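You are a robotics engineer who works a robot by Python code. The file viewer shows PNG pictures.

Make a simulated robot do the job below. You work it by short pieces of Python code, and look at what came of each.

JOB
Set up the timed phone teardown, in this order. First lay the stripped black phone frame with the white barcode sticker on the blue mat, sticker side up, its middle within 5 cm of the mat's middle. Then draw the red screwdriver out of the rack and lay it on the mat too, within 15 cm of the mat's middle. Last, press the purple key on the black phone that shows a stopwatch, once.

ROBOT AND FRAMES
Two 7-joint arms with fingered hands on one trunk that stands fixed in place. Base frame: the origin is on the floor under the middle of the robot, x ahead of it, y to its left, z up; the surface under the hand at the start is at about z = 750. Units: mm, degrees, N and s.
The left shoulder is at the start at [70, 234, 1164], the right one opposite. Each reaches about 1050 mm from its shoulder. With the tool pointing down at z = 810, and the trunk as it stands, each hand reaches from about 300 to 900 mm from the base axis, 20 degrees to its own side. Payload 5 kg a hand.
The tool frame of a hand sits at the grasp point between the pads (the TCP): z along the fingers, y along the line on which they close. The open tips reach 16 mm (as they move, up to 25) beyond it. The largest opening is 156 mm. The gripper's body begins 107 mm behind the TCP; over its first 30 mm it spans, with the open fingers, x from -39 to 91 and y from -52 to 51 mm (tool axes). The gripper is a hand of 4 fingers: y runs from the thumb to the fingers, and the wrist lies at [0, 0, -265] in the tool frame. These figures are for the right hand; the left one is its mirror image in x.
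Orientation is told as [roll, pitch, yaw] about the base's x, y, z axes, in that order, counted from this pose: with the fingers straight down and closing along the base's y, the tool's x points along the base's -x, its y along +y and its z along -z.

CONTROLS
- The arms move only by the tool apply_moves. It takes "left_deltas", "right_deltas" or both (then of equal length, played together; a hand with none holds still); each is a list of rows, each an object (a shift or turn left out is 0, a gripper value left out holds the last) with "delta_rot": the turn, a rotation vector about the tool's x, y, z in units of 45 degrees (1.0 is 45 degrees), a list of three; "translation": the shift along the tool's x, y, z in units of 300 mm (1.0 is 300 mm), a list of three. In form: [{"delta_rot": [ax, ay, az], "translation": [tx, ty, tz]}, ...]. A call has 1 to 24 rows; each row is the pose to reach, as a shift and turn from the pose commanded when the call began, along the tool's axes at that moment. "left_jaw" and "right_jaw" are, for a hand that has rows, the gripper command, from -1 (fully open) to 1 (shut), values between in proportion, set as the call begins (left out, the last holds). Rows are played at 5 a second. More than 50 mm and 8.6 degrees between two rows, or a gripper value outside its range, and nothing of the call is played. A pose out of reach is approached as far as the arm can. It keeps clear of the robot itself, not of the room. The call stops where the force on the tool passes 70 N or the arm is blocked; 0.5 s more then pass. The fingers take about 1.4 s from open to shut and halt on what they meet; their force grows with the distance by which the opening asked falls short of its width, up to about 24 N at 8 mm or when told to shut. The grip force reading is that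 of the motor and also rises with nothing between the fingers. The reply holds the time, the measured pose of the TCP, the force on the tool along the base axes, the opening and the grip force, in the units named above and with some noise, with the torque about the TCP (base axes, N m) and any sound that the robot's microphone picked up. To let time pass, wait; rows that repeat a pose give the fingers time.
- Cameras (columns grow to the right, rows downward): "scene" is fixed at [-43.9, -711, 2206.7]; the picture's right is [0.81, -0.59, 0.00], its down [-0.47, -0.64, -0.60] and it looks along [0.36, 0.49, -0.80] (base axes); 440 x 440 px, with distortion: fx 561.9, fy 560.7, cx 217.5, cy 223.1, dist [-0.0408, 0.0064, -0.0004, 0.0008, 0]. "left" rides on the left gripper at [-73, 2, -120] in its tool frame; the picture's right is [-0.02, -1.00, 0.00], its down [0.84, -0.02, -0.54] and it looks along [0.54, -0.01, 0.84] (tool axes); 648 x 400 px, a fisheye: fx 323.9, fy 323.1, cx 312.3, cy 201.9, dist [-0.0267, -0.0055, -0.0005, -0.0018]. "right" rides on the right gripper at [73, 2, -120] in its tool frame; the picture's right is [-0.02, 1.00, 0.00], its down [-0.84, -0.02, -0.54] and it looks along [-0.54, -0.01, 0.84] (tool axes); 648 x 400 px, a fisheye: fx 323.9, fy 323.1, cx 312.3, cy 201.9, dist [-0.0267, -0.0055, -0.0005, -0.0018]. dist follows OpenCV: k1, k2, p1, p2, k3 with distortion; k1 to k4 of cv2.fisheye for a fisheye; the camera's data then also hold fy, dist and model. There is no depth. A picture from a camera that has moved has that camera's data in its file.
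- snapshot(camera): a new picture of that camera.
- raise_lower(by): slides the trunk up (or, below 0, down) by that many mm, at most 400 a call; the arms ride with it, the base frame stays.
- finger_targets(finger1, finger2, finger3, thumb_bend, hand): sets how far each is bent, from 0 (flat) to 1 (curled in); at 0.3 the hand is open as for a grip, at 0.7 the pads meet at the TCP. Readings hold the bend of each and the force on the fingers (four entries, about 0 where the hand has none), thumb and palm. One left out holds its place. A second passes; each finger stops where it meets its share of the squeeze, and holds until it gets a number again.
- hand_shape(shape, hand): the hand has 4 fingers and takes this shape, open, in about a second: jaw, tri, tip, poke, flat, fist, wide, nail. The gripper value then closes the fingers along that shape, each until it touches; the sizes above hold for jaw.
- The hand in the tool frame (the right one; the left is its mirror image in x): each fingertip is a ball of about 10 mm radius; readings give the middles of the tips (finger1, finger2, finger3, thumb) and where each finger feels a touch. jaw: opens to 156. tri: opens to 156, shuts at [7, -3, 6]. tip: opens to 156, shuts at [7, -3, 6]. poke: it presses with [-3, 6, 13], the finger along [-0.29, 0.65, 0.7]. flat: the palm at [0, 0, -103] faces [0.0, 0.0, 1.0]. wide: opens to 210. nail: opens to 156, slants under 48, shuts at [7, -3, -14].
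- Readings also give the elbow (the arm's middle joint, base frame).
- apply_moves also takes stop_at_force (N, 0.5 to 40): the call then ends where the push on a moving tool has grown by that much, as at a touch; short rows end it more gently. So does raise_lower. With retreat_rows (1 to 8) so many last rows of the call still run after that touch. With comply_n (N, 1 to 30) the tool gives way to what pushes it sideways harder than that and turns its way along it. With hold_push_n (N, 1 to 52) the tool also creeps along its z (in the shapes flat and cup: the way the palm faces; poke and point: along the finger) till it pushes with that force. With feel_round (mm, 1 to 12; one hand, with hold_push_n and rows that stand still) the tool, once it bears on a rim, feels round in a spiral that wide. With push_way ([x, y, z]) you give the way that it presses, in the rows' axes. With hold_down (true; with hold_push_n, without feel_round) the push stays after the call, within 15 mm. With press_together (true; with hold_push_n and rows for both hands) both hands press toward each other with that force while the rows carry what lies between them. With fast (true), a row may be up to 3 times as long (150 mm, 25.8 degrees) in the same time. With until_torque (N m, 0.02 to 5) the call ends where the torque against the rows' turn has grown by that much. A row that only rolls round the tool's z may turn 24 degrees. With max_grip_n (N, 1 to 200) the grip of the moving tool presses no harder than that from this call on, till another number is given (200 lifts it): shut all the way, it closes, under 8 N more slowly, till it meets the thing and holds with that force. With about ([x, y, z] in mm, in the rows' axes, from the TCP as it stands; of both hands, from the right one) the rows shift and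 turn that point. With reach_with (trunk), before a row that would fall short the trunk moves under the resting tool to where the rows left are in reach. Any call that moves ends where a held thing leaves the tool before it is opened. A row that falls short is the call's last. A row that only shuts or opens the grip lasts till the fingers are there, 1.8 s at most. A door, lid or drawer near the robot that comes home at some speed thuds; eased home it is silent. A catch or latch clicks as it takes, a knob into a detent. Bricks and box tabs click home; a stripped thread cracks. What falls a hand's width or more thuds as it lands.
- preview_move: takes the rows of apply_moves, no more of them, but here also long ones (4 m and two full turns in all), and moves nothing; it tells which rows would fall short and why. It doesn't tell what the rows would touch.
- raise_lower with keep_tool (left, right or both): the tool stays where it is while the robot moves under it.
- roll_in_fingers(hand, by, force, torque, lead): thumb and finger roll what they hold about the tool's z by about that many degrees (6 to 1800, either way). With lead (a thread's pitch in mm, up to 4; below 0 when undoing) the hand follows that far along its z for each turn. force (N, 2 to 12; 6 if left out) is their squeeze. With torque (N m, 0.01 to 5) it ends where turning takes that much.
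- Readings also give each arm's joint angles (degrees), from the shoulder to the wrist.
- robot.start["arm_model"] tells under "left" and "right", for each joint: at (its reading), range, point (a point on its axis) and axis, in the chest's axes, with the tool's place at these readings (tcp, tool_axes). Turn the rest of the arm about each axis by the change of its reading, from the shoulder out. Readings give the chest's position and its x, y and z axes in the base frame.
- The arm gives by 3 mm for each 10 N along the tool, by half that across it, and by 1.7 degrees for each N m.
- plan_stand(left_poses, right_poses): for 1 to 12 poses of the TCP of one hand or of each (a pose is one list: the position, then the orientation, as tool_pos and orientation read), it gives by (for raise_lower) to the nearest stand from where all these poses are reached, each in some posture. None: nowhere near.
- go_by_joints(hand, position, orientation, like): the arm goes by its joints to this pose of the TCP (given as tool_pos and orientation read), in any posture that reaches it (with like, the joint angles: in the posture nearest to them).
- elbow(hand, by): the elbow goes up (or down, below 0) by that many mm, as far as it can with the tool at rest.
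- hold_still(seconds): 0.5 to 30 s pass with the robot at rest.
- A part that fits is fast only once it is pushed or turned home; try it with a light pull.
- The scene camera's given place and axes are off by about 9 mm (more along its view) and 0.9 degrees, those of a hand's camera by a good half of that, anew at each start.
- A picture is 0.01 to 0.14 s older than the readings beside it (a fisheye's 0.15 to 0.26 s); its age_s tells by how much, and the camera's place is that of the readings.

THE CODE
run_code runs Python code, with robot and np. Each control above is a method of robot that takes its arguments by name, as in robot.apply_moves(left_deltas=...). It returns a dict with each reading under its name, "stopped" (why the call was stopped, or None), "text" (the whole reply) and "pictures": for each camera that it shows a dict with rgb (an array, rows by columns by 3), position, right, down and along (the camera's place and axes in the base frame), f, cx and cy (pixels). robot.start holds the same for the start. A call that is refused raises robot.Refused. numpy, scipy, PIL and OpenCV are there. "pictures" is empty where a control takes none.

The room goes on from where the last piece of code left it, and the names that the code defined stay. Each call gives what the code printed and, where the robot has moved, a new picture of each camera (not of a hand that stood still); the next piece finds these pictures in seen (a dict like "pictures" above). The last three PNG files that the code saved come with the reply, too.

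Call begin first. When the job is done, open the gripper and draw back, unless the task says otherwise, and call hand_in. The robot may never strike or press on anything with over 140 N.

Request:
begin()

```text
The code runs in /workdir/runs/start0.
time: 0.0
left_tool_pos: [620.2, 315.6, 1039.9]
left_orientation: [0.1, 0.0, 0.0]
left_contact_force: [-0.3, -0.3, 0.3]
left_moment: [-0.02, -0.01, -0.01]
left_grip_width: 155.9
left_gripper_force: 0.0
left_shape: jaw
left_bend: [0.3, 0.3, 0.3, 0.3]
left_finger forces: [0.0, 0.1, 0.0, 0.0, 0.0, 0.0]
left_fingertips: [[-21.1, 87.9, 5.7], [22.9, 88.4, 5.6], [22.0, -87.7, 5.5], [-22.6, -88.3, 5.2]]
left_joint angles: [74.2, 57.6, -52.7, 105.7, 88.0, -115.2, 134.9]
left_elbow: [276.9, 515.7, 1127.2]
right_tool_pos: [689.1, -270.3, 996.7]
right_orientation: [0.1, 0.0, 0.0]
right_contact_force: [-0.1, 0.3, -0.3]
right_moment: [0.0, -0.01, 0.01]
right_grip_width: 155.9
right_gripper_force: 0.0
right_shape: jaw
right_bend: [0.3, 0.3, 0.3, 0.3]
right_finger forces: [0.0, 0.1, 0.1, 0.1, 0.1, 0.0]
right_fingertips: [[21.8, 87.3, 6.3], [-22.0, 86.7, 5.9], [-21.9, -86.9, 5.7], [22.1, -86.4, 6.4]]
right_joint angles: [69.9, 43.0, -50.8, 93.3, 75.4, -115.2, -48.1]
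right_elbow: [336.5, -457.5, 1090.2]
trunk travel left (down, up): [-550.0, 390.0]
chest position: [0.7, -0.7, 1164.4]
chest axes: [[1.0, -0.0002, -0.0002], [0.0002, 1.0, 0.0], [0.0002, 0.0, 1.0]]
at 0 s; pictures: scene, right, left
```

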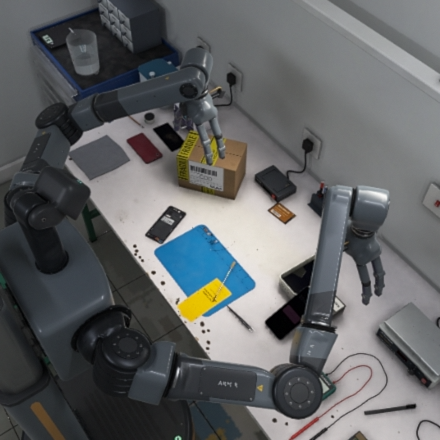

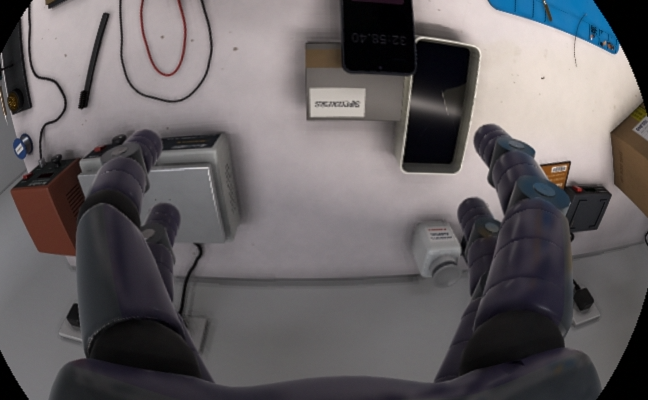

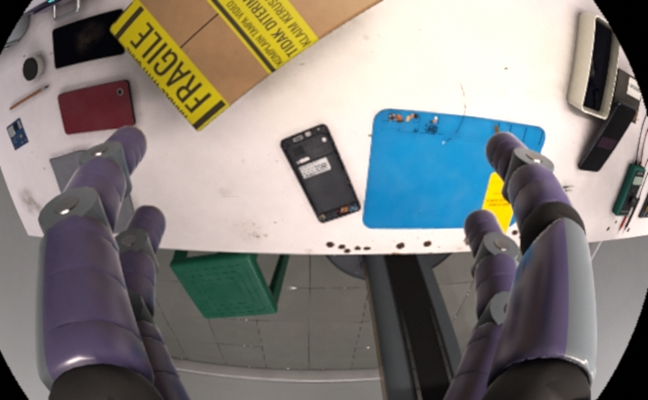

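```python
import numpy as np, cv2
from PIL import Image
S=robot.start
print(S.keys())
for k,p in S['pictures'].items():
    print(k,{a:b for a,b in p.items() if a!='rgb'})
print(S['arm_model'])
def save(p,name,sc=2,box=None):
    im=p['rgb'] if isinstance(p,dict) else p
    if box: im=im[box[1]:box[3],box[0]:box[2]]
    im=cv2.resize(np.ascontiguousarray(im),None,fx=sc,fy=sc,interpolation=cv2.INTER_CUBIC)
    Image.fromarray(im).save(name)
save(S['pictures']['scene'],'scene.png',3)
save(S['pictures']['left'],'left.png',2)
save(S['pictures']['right'],'right.png',2)
```

```text
dict_keys(['stopped', 'text', 'time', 'left_tool_pos', 'left_orientation', 'left_contact_force', 'left_moment', 'left_grip_width', 'left_gripper_force', 'left_shape', 'left_bend', 'left_finger forces', 'left_fingertips', 'left_joint angles', 'left_elbow', 'right_tool_pos', 'right_orientation', 'right_contact_force', 'right_moment', 'right_grip_width', 'right_gripper_force', 'right_shape', 'right_bend', 'right_finger forces', 'right_fingertips', 'right_joint angles', 'right_elbow', 'trunk travel left (down, up)', 'chest position', 'chest axes', 'pictures', 'arm_model'])
scene {'position': array([ -43.9, -711. , 2206.7]), 'right': array([ 0.8091, -0.5877,  0.    ]), 'down': array([-0.4681, -0.6444, -0.6046]), 'along': array([ 0.3553,  0.4892, -0.7965]), 'f': 561.9, 'cx': 217.5, 'cy': 223.1, 'fy': 560.7, 'dist': array([-0.0408,  0.0064, -0.0004,  0.0008,  0.    ]), 'model': 'radial', 'age_s': 0.08}
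right {'position': array([ 616.6, -269.1, 1117. ]), 'right': array([ 0.0252,  0.9997, -0.0023]), 'down': array([ 0.8379, -0.0198,  0.5455]), 'along': array([ 0.5452, -0.0158, -0.8382]), 'f': 323.9, 'cx': 312.3, 'cy': 201.9, 'fy': 323.1, 'dist': array([-0.0267, -0.0055, -0.0005, -0.0018]), 'model': 'fisheye', 'age_s': 0.235}
left {'position': array([ 694.2,  317.8, 1160.8]), 'right': array([ 2.290e-02, -9.997e-01, -3.000e-04]), 'down': array([-0.8384, -0.0194,  0.5446]), 'along': array([-0.5445, -0.0123, -0.8387]), 'f': 323.9, 'cx': 312.3, 'cy': 201.9, 'fy': 323.1, 'dist': array([-0.0267, -0.0055, -0.0005, -0.0018]), 'model': 'fisheye', 'age_s': 0.198}
{'left': {'at': [74.2, 57.56, -52.68, 105.72, 87.97, -115.17, 134.92], 'range': [[-66.0, 170.0], [-23.0, 147.0], [-147.0, 147.0], [2.0, 144.0], [-164.0, 164.0], [-115.0, 115.0], [-172.0, 172.0]], 'point': [[69.8, 157.0, 0.1], [69.8, 233.6, 0.1], [124.2, 322.5, -15.3], [277.8, 516.1, -38.0], [387.9, 452.6, 18.5], [620.0, 316.9, 140.7], [620.0, 316.9, 85.7]], 'axis': [[0.0, -1.0, 0.0], [0.2721, 0.0, 0.9623], [-0.5162, -0.844, 0.1459], [0.276, -0.3252, -0.9045], [-0.6407, 0.6393, -0.4253], [-0.7063, -0.7079, -0.0002], [-0.0002, -0.0001, 1.0]], 'slides': [False, False, False, False, False, False, False], 'tcp': [620.0, 316.9, -123.9], 'tool_axes': [[-1.0, 0.0003, -0.0002], [0.0003, 1.0, 0.0001], [0.0002, 0.0001, -1.0]]}, 'right': {'at': [69.9, 42.99, -50.83, 93.27, 75.41, -115.17, -48.07], 'range': [[-66.0, 170.0], [-23.0, 147.0], [-147.0, 147.0], [2.0, 144.0], [-164.0, 164.0], [-115.0, 115.0], [-172.0, 172.0]], 'point': [[69.8, -157.0, 0.1], [69.8, -233.6, 0.1], [142.2, -305.5, -26.4], [334.6, -454.6, -74.7], [449.5, -394.1, -24.6], [688.3, -270.7, 97.6], [688.3, -270.7, 42.6]], 'axis': [[0.0, -1.0, 0.0], [-0.3435, 0.0, -0.9392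], [0.6869, -0.6819, -0.2513], [-0.1383, -0.4621, 0.876], [0.6731, 0.605, 0.4253], [0.6682, -0.744, 0.0006], [0.0005, -0.0004, -1.0]], 'slides': [False, False, False, False, False, False, False], 'tcp': [688.4, -270.8, -167.0], 'tool_axes': [[-1.0, -0.0001, -0.0005], [-0.0001, 1.0, -0.0004], [0.0005, -0.0004, -1.0]]}}
at 0 s; pictures: scene.png, left.png, right.png
```

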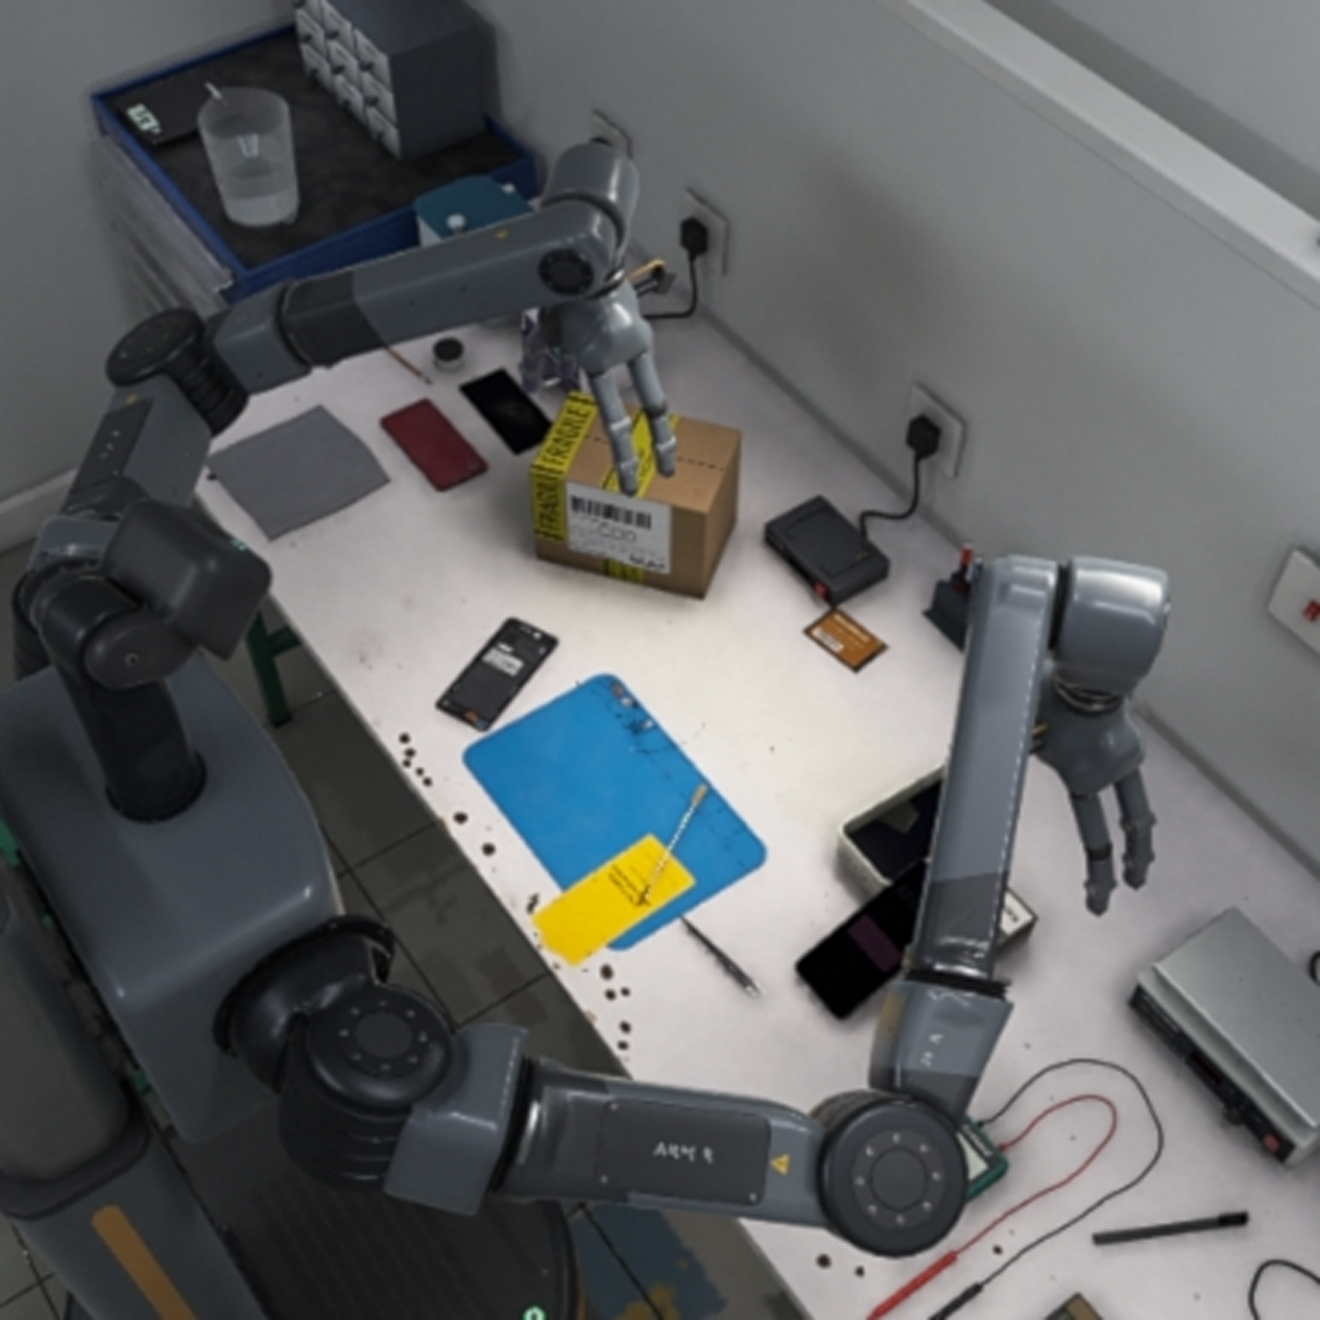

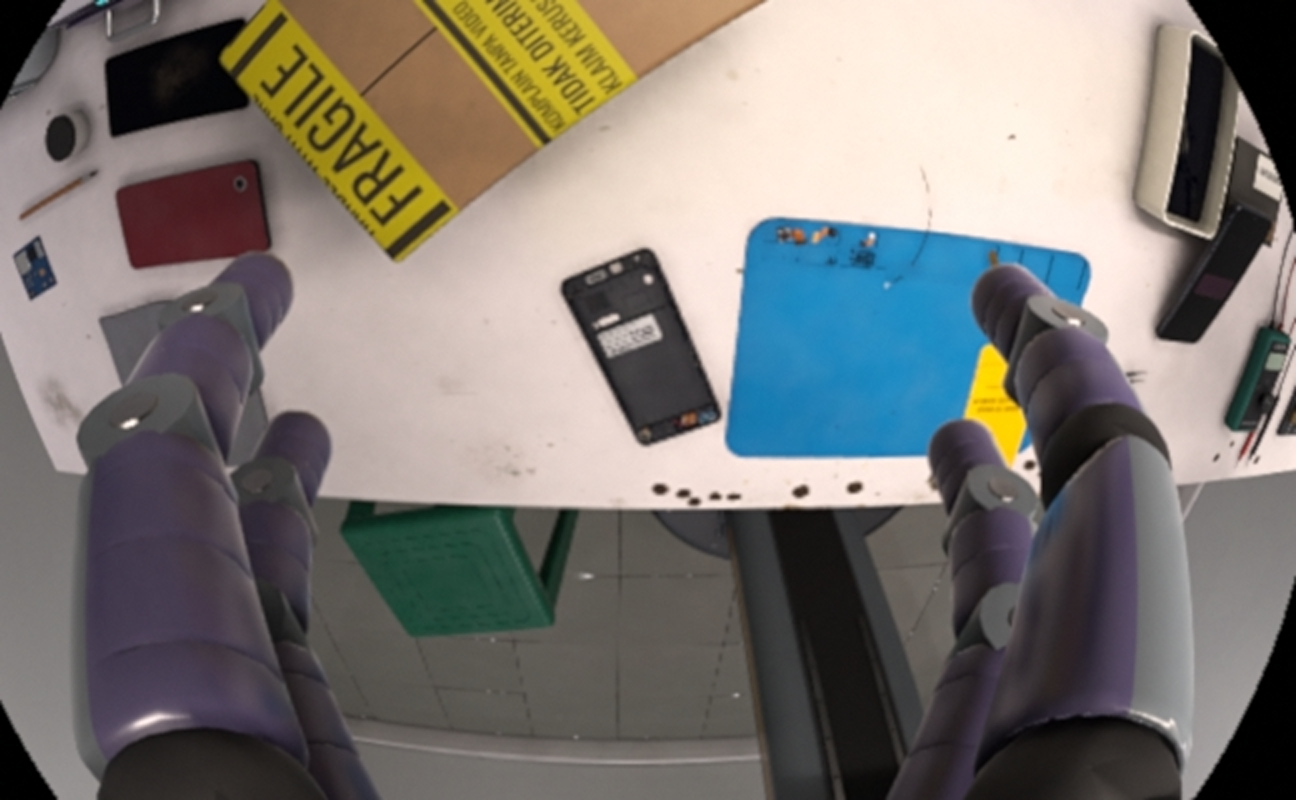

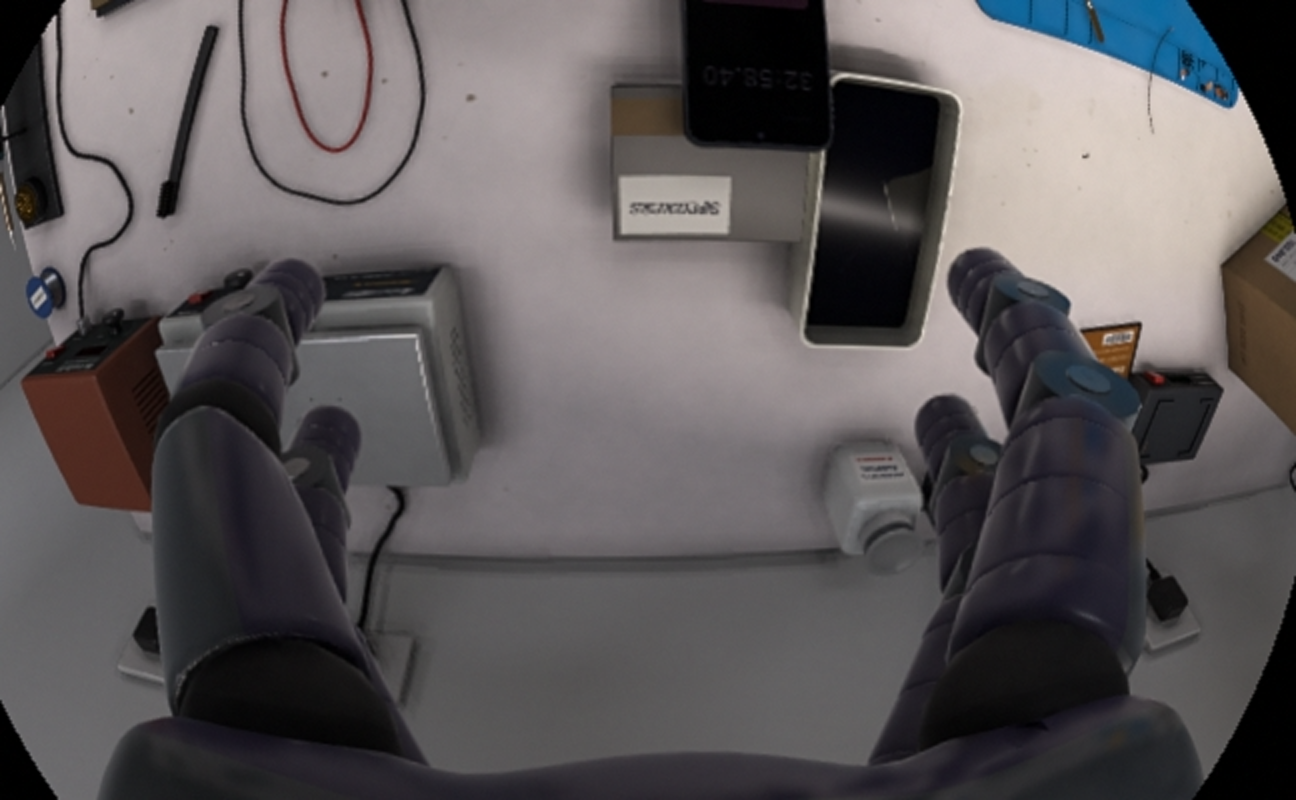

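```python
from scipy.spatial.transform import Rotation as Rot
from scipy.optimize import least_squares
R0=np.diag([-1.,1,-1])
def o2R(o): return Rot.from_euler('xyz',o,degrees=True).as_matrix()@R0
def R2o(R): return Rot.from_matrix(R@R0.T).as_euler('xyz',degrees=True)
def camR(p): return np.stack([p['right'],p['down'],p['along']],1)
def K(p): return np.array([[p['f'],0,p['cx']],[0,p['fy'],p['cy']],[0,0,1.]])
def ray(p,uv):
    uv=np.array(uv,float).reshape(-1,1,2)
    if p['model']=='fisheye':
        x=(uv[:,0,0]-p['cx'])/p['f'];y=(uv[:,0,1]-p['cy'])/p['fy']
        td=np.hypot(x,y)+1e-12;t=td.copy();k=p['dist']
        for i in range(20): t=td/(1+k[0]*t**2+k[1]*t**4+k[2]*t**6+k[3]*t**8)
        d=np.stack([x/td*np.sin(t),y/td*np.sin(t),np.cos(t)],1)
    else:
        n=cv2.undistortPoints(uv,K(p),np.array(p['dist']))[:,0]
        d=np.c_[n,np.ones(len(n))]
    d=d@camR(p).T
    return d/np.linalg.norm(d,axis=1,keepdims=True)
def onz(p,uv,z=750):
    d=ray(p,uv);o=np.array(p['position'])
    return o+d*((z-o[2])/d[:,2])[:,None]
def proj(p,P):
    P=np.array(P,float).reshape(-1,3)
    c=(P-p['position'])@camR(p)
    k=p['dist']
    if p['model']=='fisheye':
        r=np.hypot(c[:,0],c[:,1])+1e-9;t=np.arctan2(r,c[:,2])
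        td=t*(1+k[0]*t**2+k[1]*t**4+k[2]*t**6+k[3]*t**8)
        td=np.where(t>1.45,10,td)
        return np.stack([p['f']*td*c[:,0]/r+p['cx'],p['fy']*td*c[:,1]/r+p['cy']],1)
    x=c[:,0]/c[:,2];y=c[:,1]/c[:,2];r2=x*x+y*y
    g=1+k[0]*r2+k[1]*r2**2+k[4]*r2**3
    return np.stack([p['f']*(x*g+2*k[2]*x*y+k[3]*(r2+2*x*x))+p['cx'],p['fy']*(y*g+k[2]*(r2+2*y*y)+2*k[3]*x*y)+p['cy']],1)
def top(p,xr,yr,z=750,s=2,name=None,grid=50,gain=1):
    # picture up=+x, left=+y
    xs=np.arange(xr[1],xr[0],-1/s);ys=np.arange(yr[1],yr[0],-1/s)
    Y,X=np.meshgrid(ys,xs)
    uv=proj(p,np.stack([X.ravel(),Y.ravel(),np.full(X.size,z)],1)).astype(np.float32).reshape(X.shape+(2,))
    im=cv2.remap(np.ascontiguousarray(p['rgb']),uv[...,0],uv[...,1],cv2.INTER_CUBIC)
    if gain!=1: im=(255*(im/255.)**(1/gain)).astype(np.uint8)
    if grid:
        ov=im.copy()
        for x in np.arange(np.ceil(xr[0]/grid)*grid,xr[1],grid):
            r=int((xr[1]-x)*s);cv2.line(ov,(0,r),(im.shape[1],r),(0,255,0),1);cv2.putText(im,str(int(x)),(2,r-2),0,0.45,(255,0,0),1);cv2.putText(ov,str(int(x)),(2,r-2),0,0.45,(255,0,0),1)
        for y in np.arange(np.ceil(yr[0]/grid)*grid,yr[1],grid):
            c=int((yr[1]-y)*s);cv2.line(ov,(c,0),(c,im.shape[0]),(0,255,0),1);cv2.putText(im,str(int(y)),(c+2,12),0,0.45,(255,0,0),1);cv2.putText(ov,str(int(y)),(c+2,12),0,0.45,(255,0,0),1)
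        im=cv2.addWeighted(im,0.7,ov,0.3,0)
    if name: Image.fromarray(im).save(name)
    return im
def tri(obs):
    A=np.zeros((3,3));b=np.zeros(3)
    for p,uv in obs:
        d=ray(p,uv)[0];M=np.eye(3)-np.outer(d,d);A+=M;b+=M@p['position']
    X=np.linalg.solve(A,b)
    return X,[np.round(proj(p,X)[0]-uv,1) for p,uv in obs]
P0=S['pictures']
top(P0['scene'],(250,1000),(-550,750),s=1,name='t1.png')
top(P0['left'],(280,700),(-250,450),s=2,name='t2.png')
```

```text
at 0 s; pictures: t1.png, t2.png
```

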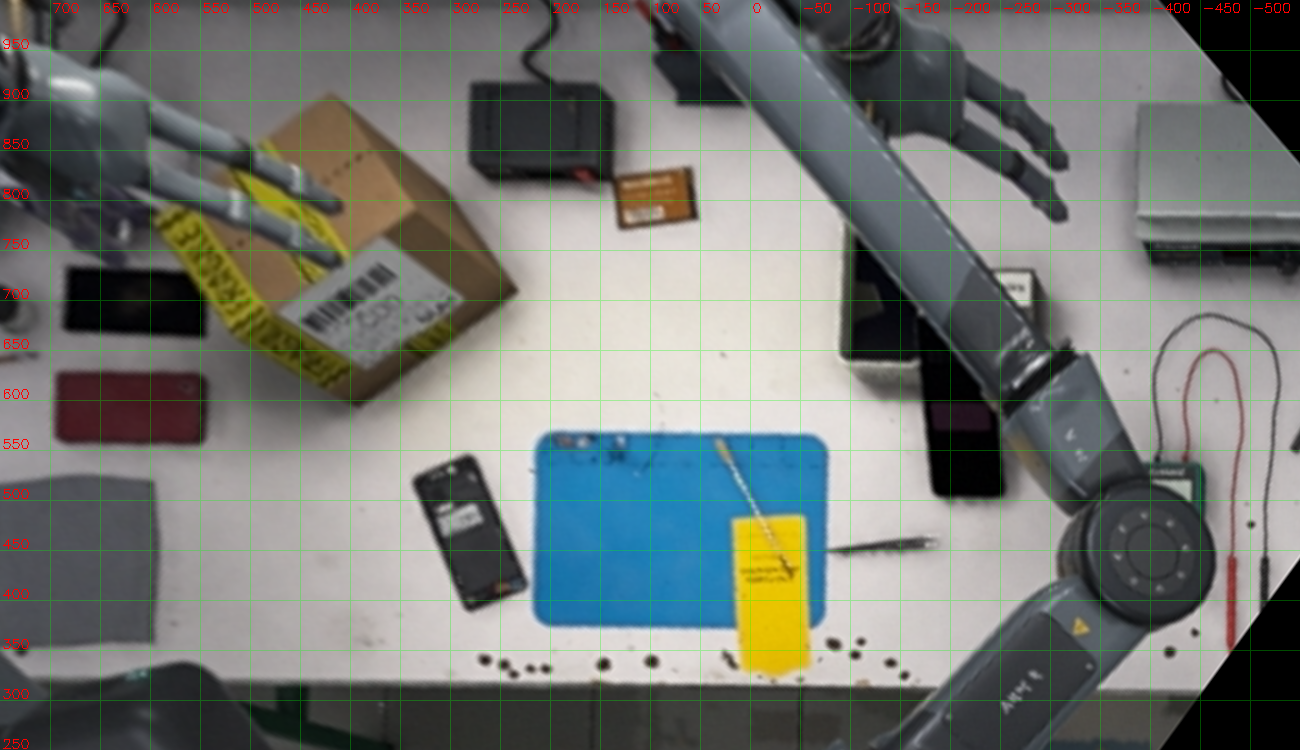

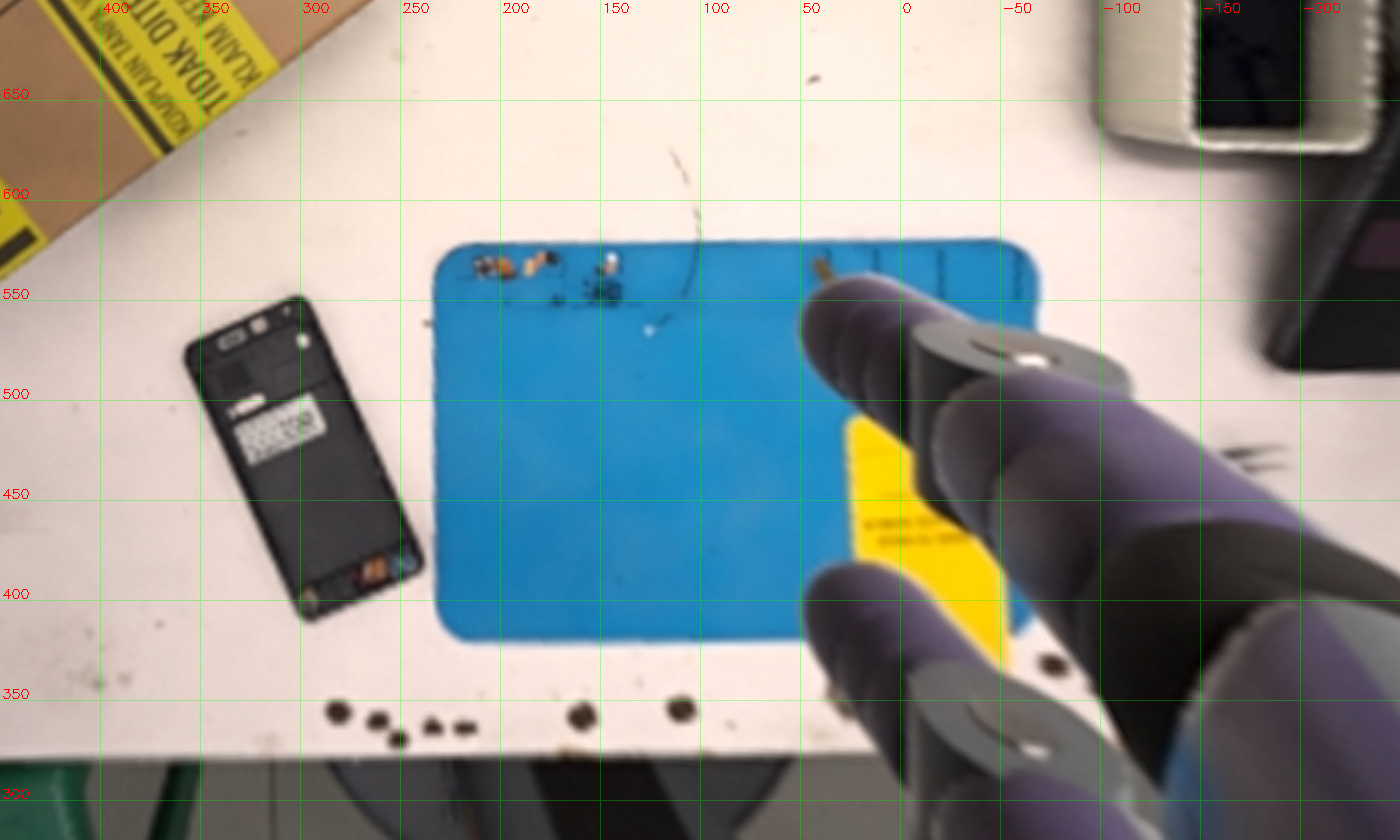

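```python
last=dict(S)
def upd(r):
    global last
    last.update({k:v for k,v in r.items() if k not in('pictures',)})
    return r
def pose(h): return np.array(last[h+'_tool_pos'],float),o2R(last[h+'_orientation'])
def rows_to(h,pos,R=None,step=40,astep=7,hold=0,start=None):
    p0,Ra=start if start else pose(h)
    if R is None: R=Ra
    elif np.shape(R)==(3,): R=o2R(R)
    t=Ra.T@(np.array(pos,float)-p0);rv=Rot.from_matrix(Ra.T@R).as_rotvec(degrees=True)
    n=int(max(1,np.ceil(np.linalg.norm(t)/step),np.ceil(np.linalg.norm(rv)/astep)))
    rows=[{'translation':(t*(i+1)/n/300).tolist(),'delta_rot':(rv*(i+1)/n/45).tolist()} for i in range(n)]
    return rows+[rows[-1]]*hold
def rep(r,h):
    print('t',r['time'],'stop',r['stopped'],h,'pos',r[h+'_tool_pos'],'ori',r[h+'_orientation'],'F',r[h+'_contact_force'],'M',r[h+'_moment'],'w',r[h+'_grip_width'],'gf',r[h+'_gripper_force'],'ff',r[h+'_finger forces'],'q',r[h+'_joint angles'],'elb',r[h+'_elbow'])
    extra=[l for l in r['text'].split('\n') if not (l.startswith('left_') or l.startswith('right_') or l.startswith('time') or l.startswith('chest') or l.startswith('trunk'))]
    if extra: print('   ',extra)
def go(h,pos,R=None,step=40,astep=7,hold=0,jaw=None,**kw):
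    while True:
        rows=rows_to(h,pos,R,step,astep,hold)
        more=len(rows)>24
        a={h+'_deltas':rows[:24] if not more else rows[:20]}
        if jaw is not None: a[h+'_jaw']=jaw
        r=upd(robot.apply_moves(**a,**kw));rep(r,h)
        if not more or r['stopped']: return r
def prev(h,pos,R=None):
    r=robot.preview_move(**{h+'_deltas':rows_to(h,pos,R,step=60,astep=12)[:24]});print(r['text']);return r
def snap(c):
    r=robot.snapshot(camera=c);return r['pictures'][c]
prev('right',[720,-20,1020],[0,0,0])
prev('left',[470,298,900],[0,0,22])
```

```text
every row is in reach
right fingertips at the last pose, as now bent (base frame): [[697.0, 66.0, 1014.0], [741.0, 66.0, 1014.0], [741.0, -108.0, 1014.0], [697.0, -108.0, 1014.0]]
every row is in reach
left fingertips at the last pose, as now bent (base frame): [[457.0, 389.0, 894.0], [417.0, 373.0, 894.0], [483.0, 209.0, 894.0], [523.0, 226.0, 894.0]]
at 0 s; pictures: scene
```

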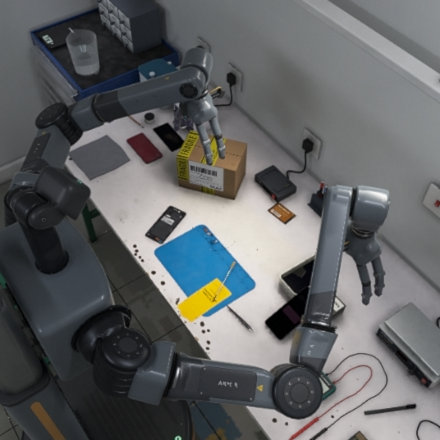

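```python
r=go('right',[700,0,1000],[0,0,0],hold=2)
PR1=snap('right');save(PR1,'r.png',2)
```

```text
t 2.5 stop None right pos [697.4, -1.4, 999.2] ori [0.1, 0.0, 0.0] F [0.7, 0.2, 0.6] M [-0.05, 0.01, -0.04] w 155.9 gf 0.1 ff [0.0, 0.1, 0.0, 0.0, 0.0, 0.0] q [90.8, 18.9, -78.0, 80.7, 88.7, -102.3, -28.3] elb [413.3, -318.3, 1176.1]
    ["right joints allow a turn about the tool's z of: [200.0, -140.0]"]
at 2 s; pictures: scene, right, r.png
```

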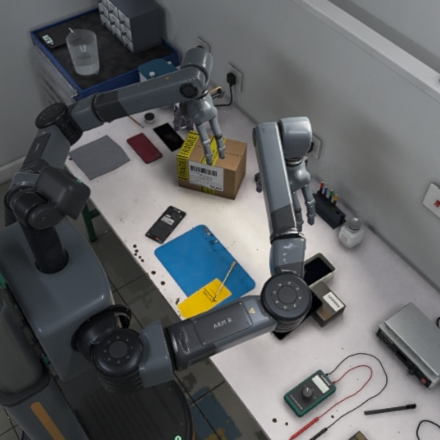

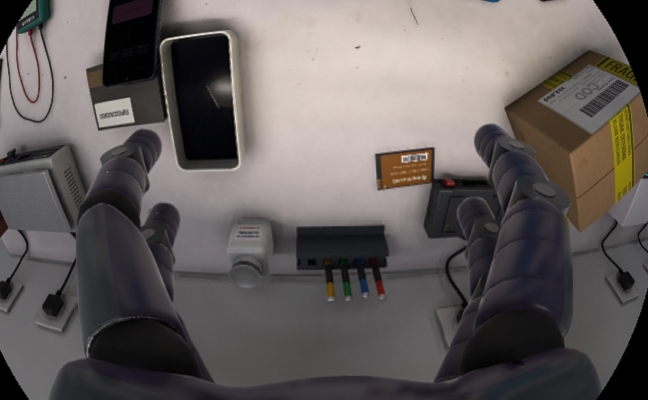

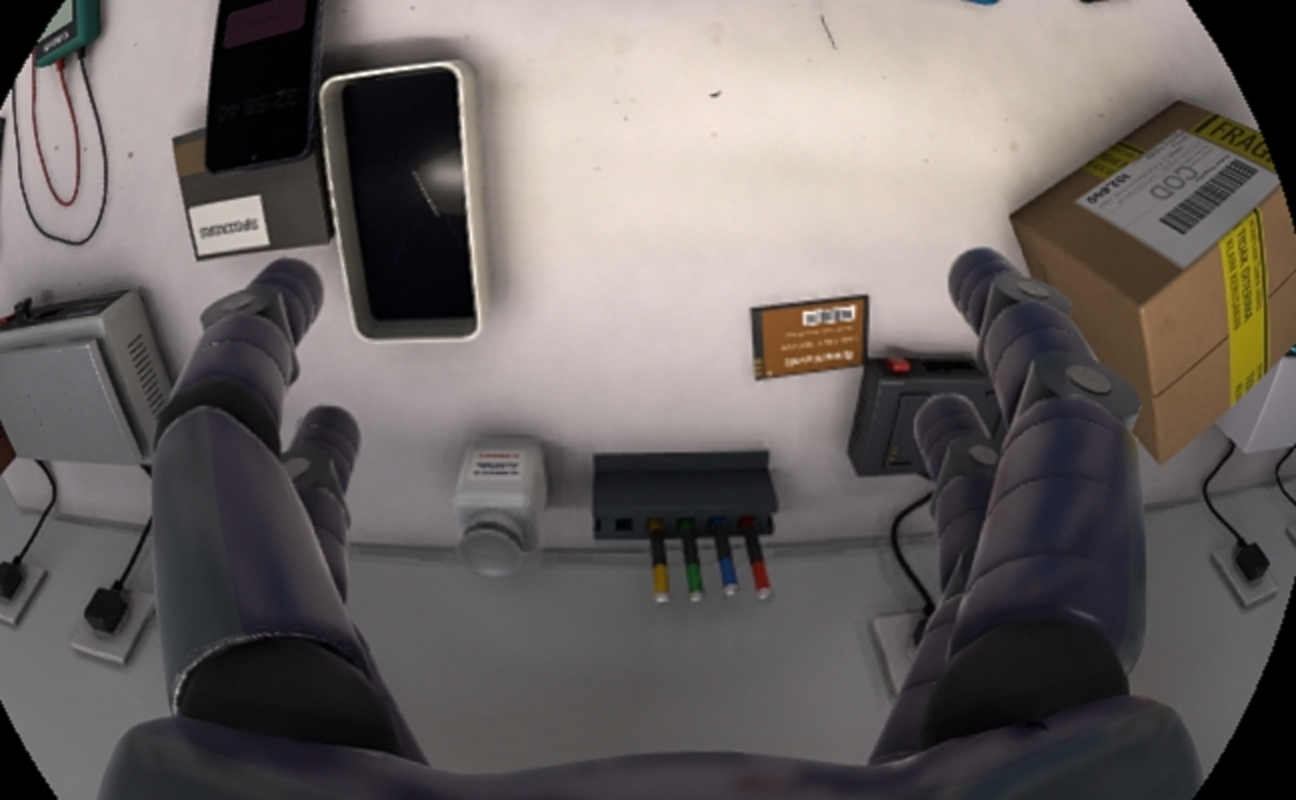

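```python
SC1=seen['scene']
r=go('right',[770,60,940],[0,-20,0],hold=2)
PR2=snap('right');save(PR2,'r.png',2)
save(PR1,'r1.png',6,(280,210,410,320))
save(SC1,'s1.png',8,(295,165,380,255))
```

```text
t 3.6 stop None right pos [772.8, 61.2, 940.1] ori [-0.3, -19.9, 0.3] F [-0.3, 0.3, 0.4] M [0.02, -0.02, 0.04] w 155.9 gf 0.2 ff [0.0, 0.1, 0.1, 0.1, 0.0, 0.0] q [87.1, 12.9, -86.0, 78.5, 68.3, -84.7, -24.3] elb [419.4, -278.0, 1149.5]
    ["right joints allow a turn about the tool's z of: [220.0, -150.0]"]
at 4 s; pictures: scene, right, r.png, r1.png, s1.png
```

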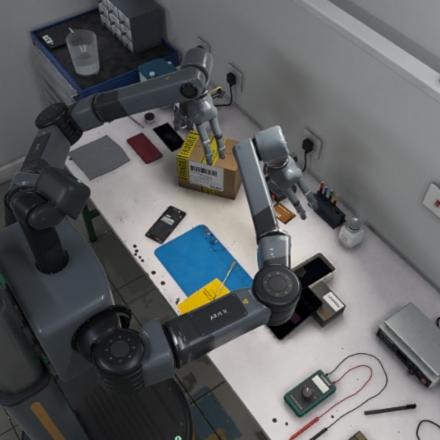

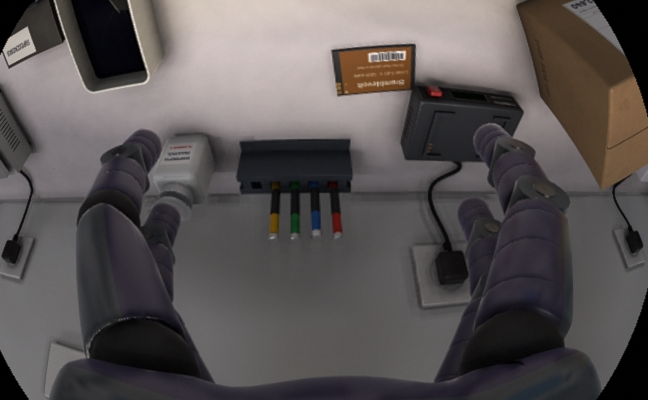

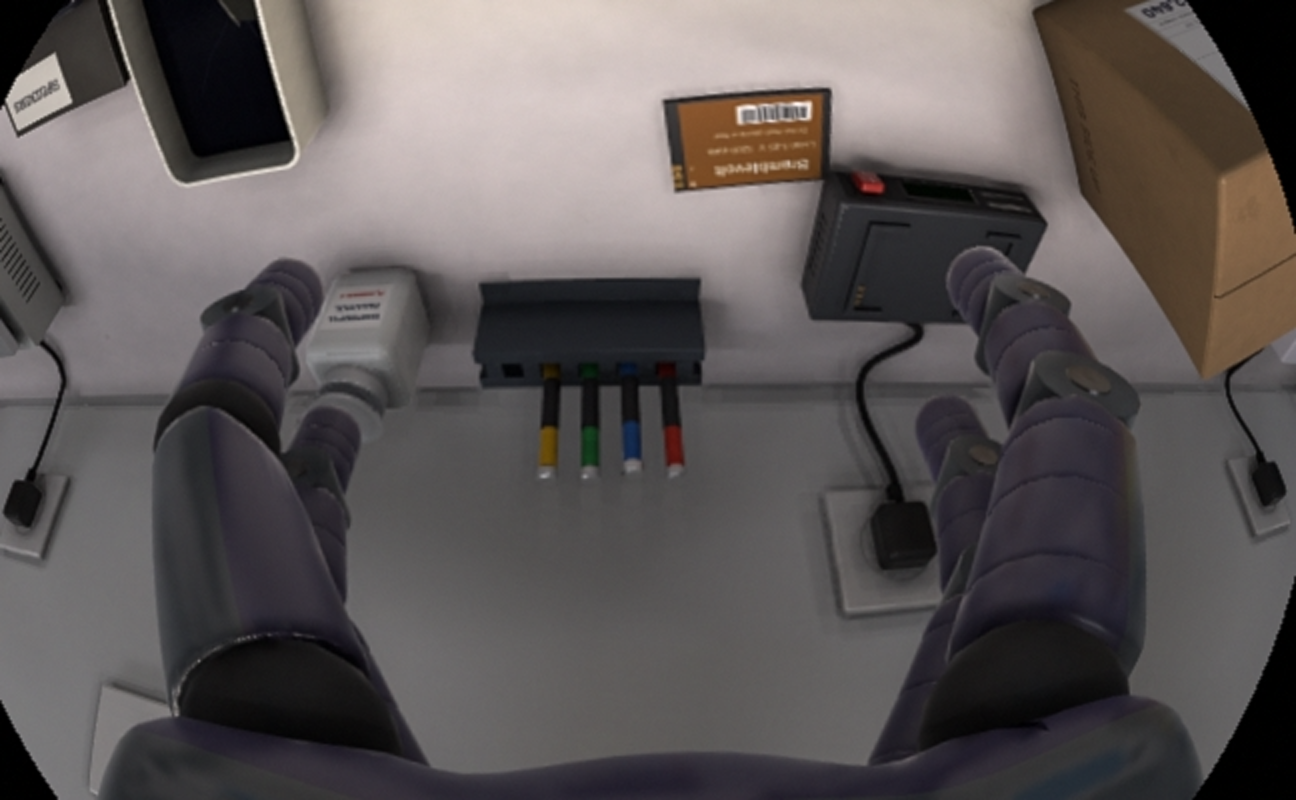

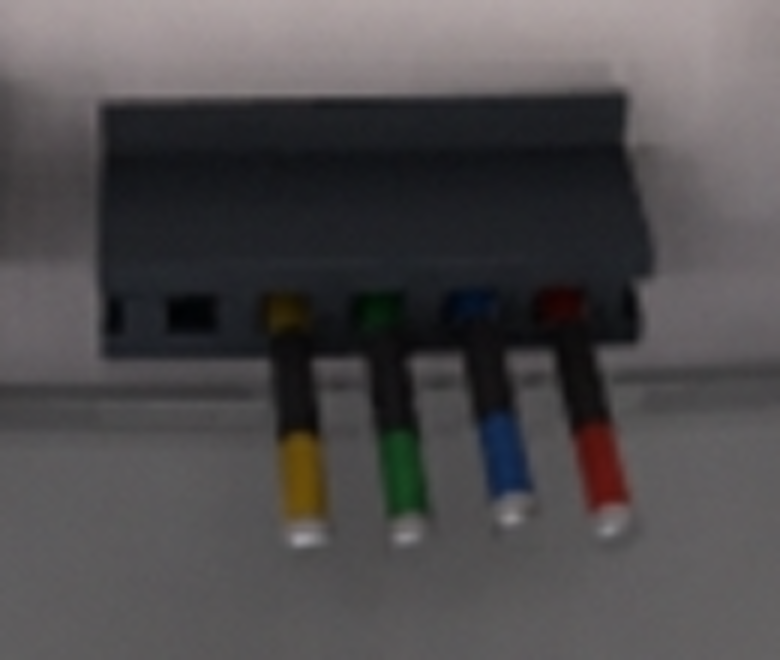

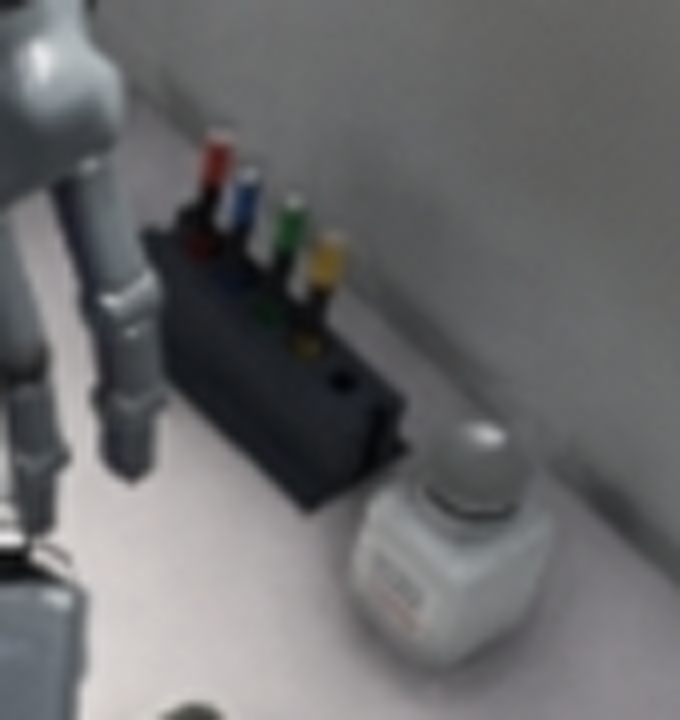

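```python
print('redtop',tri([(PR1,(381.2,296.5)),(PR2,(337.3,234.8))]))
print('redtop+scene',tri([(PR1,(381.2,296.5)),(PR2,(337.3,234.8)),(SC1,(321.8,181.6))]))
print('bluetop',tri([(PR1,(364.8,294.5)),(PR2,(316,232.5))]))
print('redhole',tri([(PR1,(373.2,260.4)),(PR2,(332.8,184.3))]))
print('emptyhole',tri([(PR1,(311.6,262)),(PR2,(256.3,185))]))
print('rack base corner',tri([(PR1,(383.8,225.2)),(PR2,(349.5,139.3))]))
print('rack base corner2',tri([(PR1,(296.5,226.7)),(PR2,(239.5,141.3))]))
print('battery corner',tri([(PR1,(375.5,153.8)),(PR2,(331.5,50))]))
print('wall',onz(PR1,[(400,270)]),onz(PR2,[(380,193)]))
print(robot.plan_stand(right_poses=[[925,60,860,0,-30,0]]))
```

```text
redtop (array([936.04871989,  79.80305242, 863.25303033]), [array([1.3, 1. ]), array([-1.7, -1.4])])
redtop+scene (array([941.29635118,  75.64555547, 852.84544127]), [array([-3.6, -2.3]), array([-6.4, -7.4]), array([-0.7, -4.7])])
bluetop (array([931.71386756,  58.83954522, 862.52421502]), [array([1.5, 1.3]), array([-1.8, -1.8])])
redhole (array([932.6035103 ,  77.81469439, 800.69714605]), [array([1.2, 1.3]), array([-1.5, -1.7])])
emptyhole (array([938.66882031,  -7.40477259, 794.27956002]), [array([0.9, 1.5]), array([-1.2, -1.8])])
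rack base corner (array([907.9952256 ,  98.17295718, 754.24859856]), [array([1.2, 1.6]), array([-1.5, -2.1])])
rack base corner2 (array([912.42787031, -28.98402848, 747.54704422]), [array([0.8, 1.7]), array([-1. , -2.1])])
battery corner (array([800.93208599,  78.00303378, 742.26877997]), [array([0.4, 2. ]), array([-0.5, -2.6])])
wall [[1003.53608011  135.99204484  750.        ]] [[1015.49319353  150.45499535  750.        ]]
{'stopped': None, 'text': 'by: None', 'by': None, 'pictures': {}}
at 4 s; pictures: scene
```

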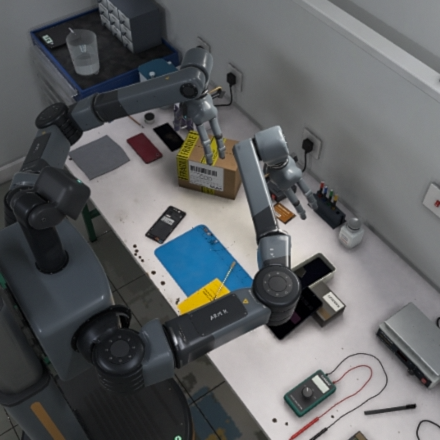

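```python
views={'left':[],'right':[]}
def look(h,name=None):
    r=upd(robot.hold_still(seconds=0.6))
    s=robot.snapshot(camera=h);p=dict(s['pictures'][h])
    p['tcp'],p['Rt']=pose(h)
    views[h].append(p)
    if name: save(p,name,2)
    return p
look('right')
r=go('right',[700,0,960],[0,0,0]);look('right')
r=go('right',[560,-60,960],[0,0,30]);look('right')
r=go('right',[520,-200,930],[0,10,0]);p=look('right','r.png')
```

```text
t 5.4 stop None right pos [700.6, -1.2, 958.1] ori [0.4, -0.2, 0.0] F [0.4, -0.2, -0.6] M [0.02, 0.01, 0.01] w 155.9 gf 0.0 ff [0.0, 0.1, 0.0, 0.0, 0.0, 0.0] q [86.8, 19.5, -78.2, 81.7, 85.4, -99.8, -28.5] elb [411.9, -319.2, 1153.5]
    ["right joints allow a turn about the tool's z of: [200.0, -140.0]"]
t 8.0 stop None right pos [557.9, -60.0, 962.5] ori [0.1, 0.4, 29.7] F [0.3, 0.4, -0.7] M [0.0, 0.01, -0.01] w 155.9 gf 0.1 ff [0.0, 0.1, 0.1, 0.0, 0.0, 0.0] q [83.8, 40.0, -75.7, 116.3, 90.5, -101.6, -43.9] elb [359.7, -437.5, 1143.7]
    ["right joints allow a turn about the tool's z of: [210.0, -120.0]"]
t 10.2 stop None right pos [519.6, -199.0, 931.5] ori [0.0, 9.9, 0.0] F [0.8, 0.4, 0.1] M [-0.01, -0.02, -0.01] w 155.9 gf 0.0 ff [0.0, 0.1, 0.0, 0.1, 0.0, 0.0] q [80.1, 59.3, -74.4, 121.1, 98.1, -103.3, -27.4] elb [275.5, -518.8, 1139.8]
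    ["right joints allow a turn about the tool's z of: [200.0, -140.0]"]
at 11 s; pictures: scene, right, r.png
```

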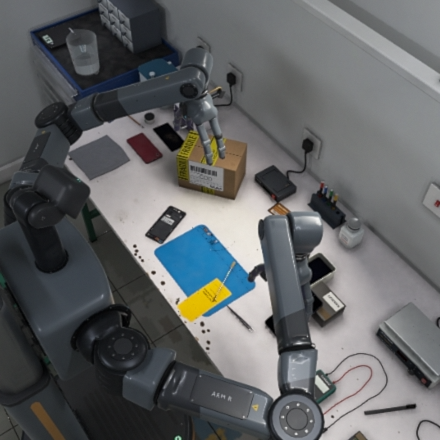

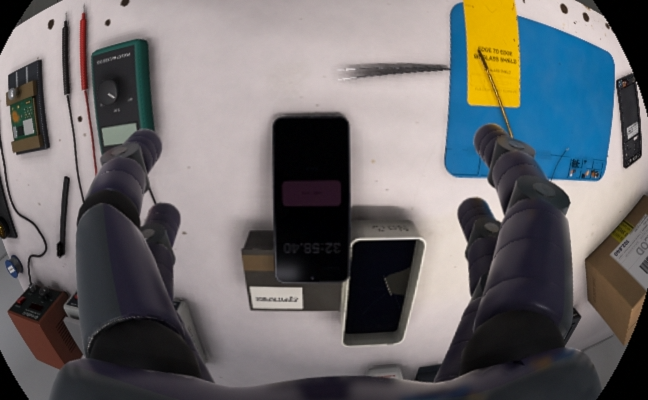

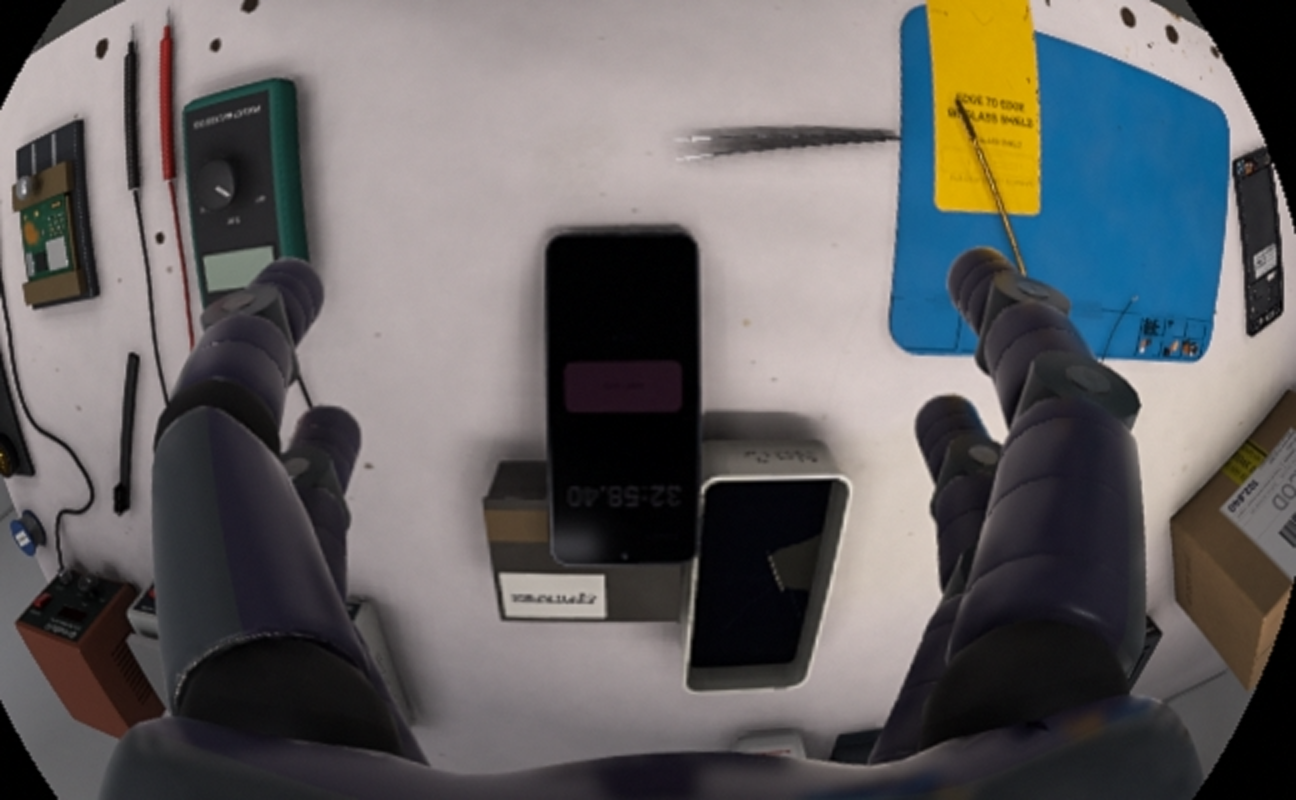

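```python
r=go('right',[600,-260,930],[0,25,-20]);p=look('right','r.png')
r=go('right',[520,-330,980],[0,0,10]);p=look('right')
look('left')
r=go('left',[500,240,1000],[0,0,-15]);look('left')
r=go('left',[480,180,930],[0,-15,0]);look('left','l0.png')
r=go('left',[472,298,880],[0,0,22]);p=look('left','l.png')
```

```text
t 12.1 stop None right pos [602.1, -260.9, 928.8] ori [0.0, 25.0, -19.9] F [0.1, -0.2, -0.4] M [-0.03, 0.01, -0.01] w 155.9 gf 0.1 ff [0.0, 0.1, 0.0, 0.0, 0.0, 0.0] q [82.9, 50.9, -76.9, 90.0, 107.9, -109.9, -26.5] elb [314.6, -486.3, 1146.4]
    ["right joints allow a turn about the tool's z of: [200.0, -140.0]"]
t 14.4 stop None right pos [521.2, -327.4, 981.2] ori [-0.3, 0.2, 10.1] F [0.1, 0.0, 0.3] M [0.01, 0.01, -0.02] w 155.9 gf 0.1 ff [0.0, 0.0, 0.0, 0.0, 0.0, 0.0] q [83.1, 78.5, -71.1, 126.9, 96.1, -100.8, -51.4] elb [169.6, -569.8, 1167.4]
    ["right joints allow a turn about the tool's z of: [220.0, -120.0]"]
t 16.9 stop None left pos [498.9, 239.7, 1000.9] ori [0.1, -0.3, -14.7] F [0.0, 0.8, -0.5] M [-0.05, 0.02, -0.01] w 155.9 gf 0.1 ff [0.0, 0.1, 0.1, 0.1, 0.0, 0.0] q [73.6, 68.8, -58.0, 131.8, 96.5, -106.1, 137.6] elb [222.0, 550.5, 1144.7]
    ["left joints allow a turn about the tool's z of: [310.0, -30.0]"]
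t 18.9 stop None left pos [486.1, 195.2, 948.2] ori [0.5, -10.7, -3.8] F [-0.4, -0.5, -0.5] M [0.0, -0.02, 0.01] w 155.9 gf 0.0 ff [0.2, 0.0, 0.1, 0.0, 0.0, 0.0] q [59.6, 69.2, -54.6, 143.6, 78.9, -98.3, 155.4] elb [211.4, 555.2, 1107.5]
    ['left hand out of reach, approached as far as the arm can: row 4 (row 4: joint 4 at its end (1 is at the shoulder); short by 24.0 mm and 5.0 degrees)', "left joints allow a turn about the tool's z of: [320.0, -20.0]"]
t 20.9 stop None left pos [471.0, 297.2, 879.2] ori [-0.2, -0.3, 22.3] F [0.9, -1.4, 0.1] M [0.02, 0.01, 0.0] w 155.9 gf 0.0 ff [0.0, 0.0, 0.1, 0.1, 0.0, 0.1] q [51.5, 82.5, -54.9, 137.7, 84.3, -91.1, 165.9] elb [136.1, 578.9, 1136.4]
    ["left joints allow a turn about the tool's z of: [330.0, 0.0]"]
at 21 s; pictures: scene, right, left, r.png, l0.png, l.png
```

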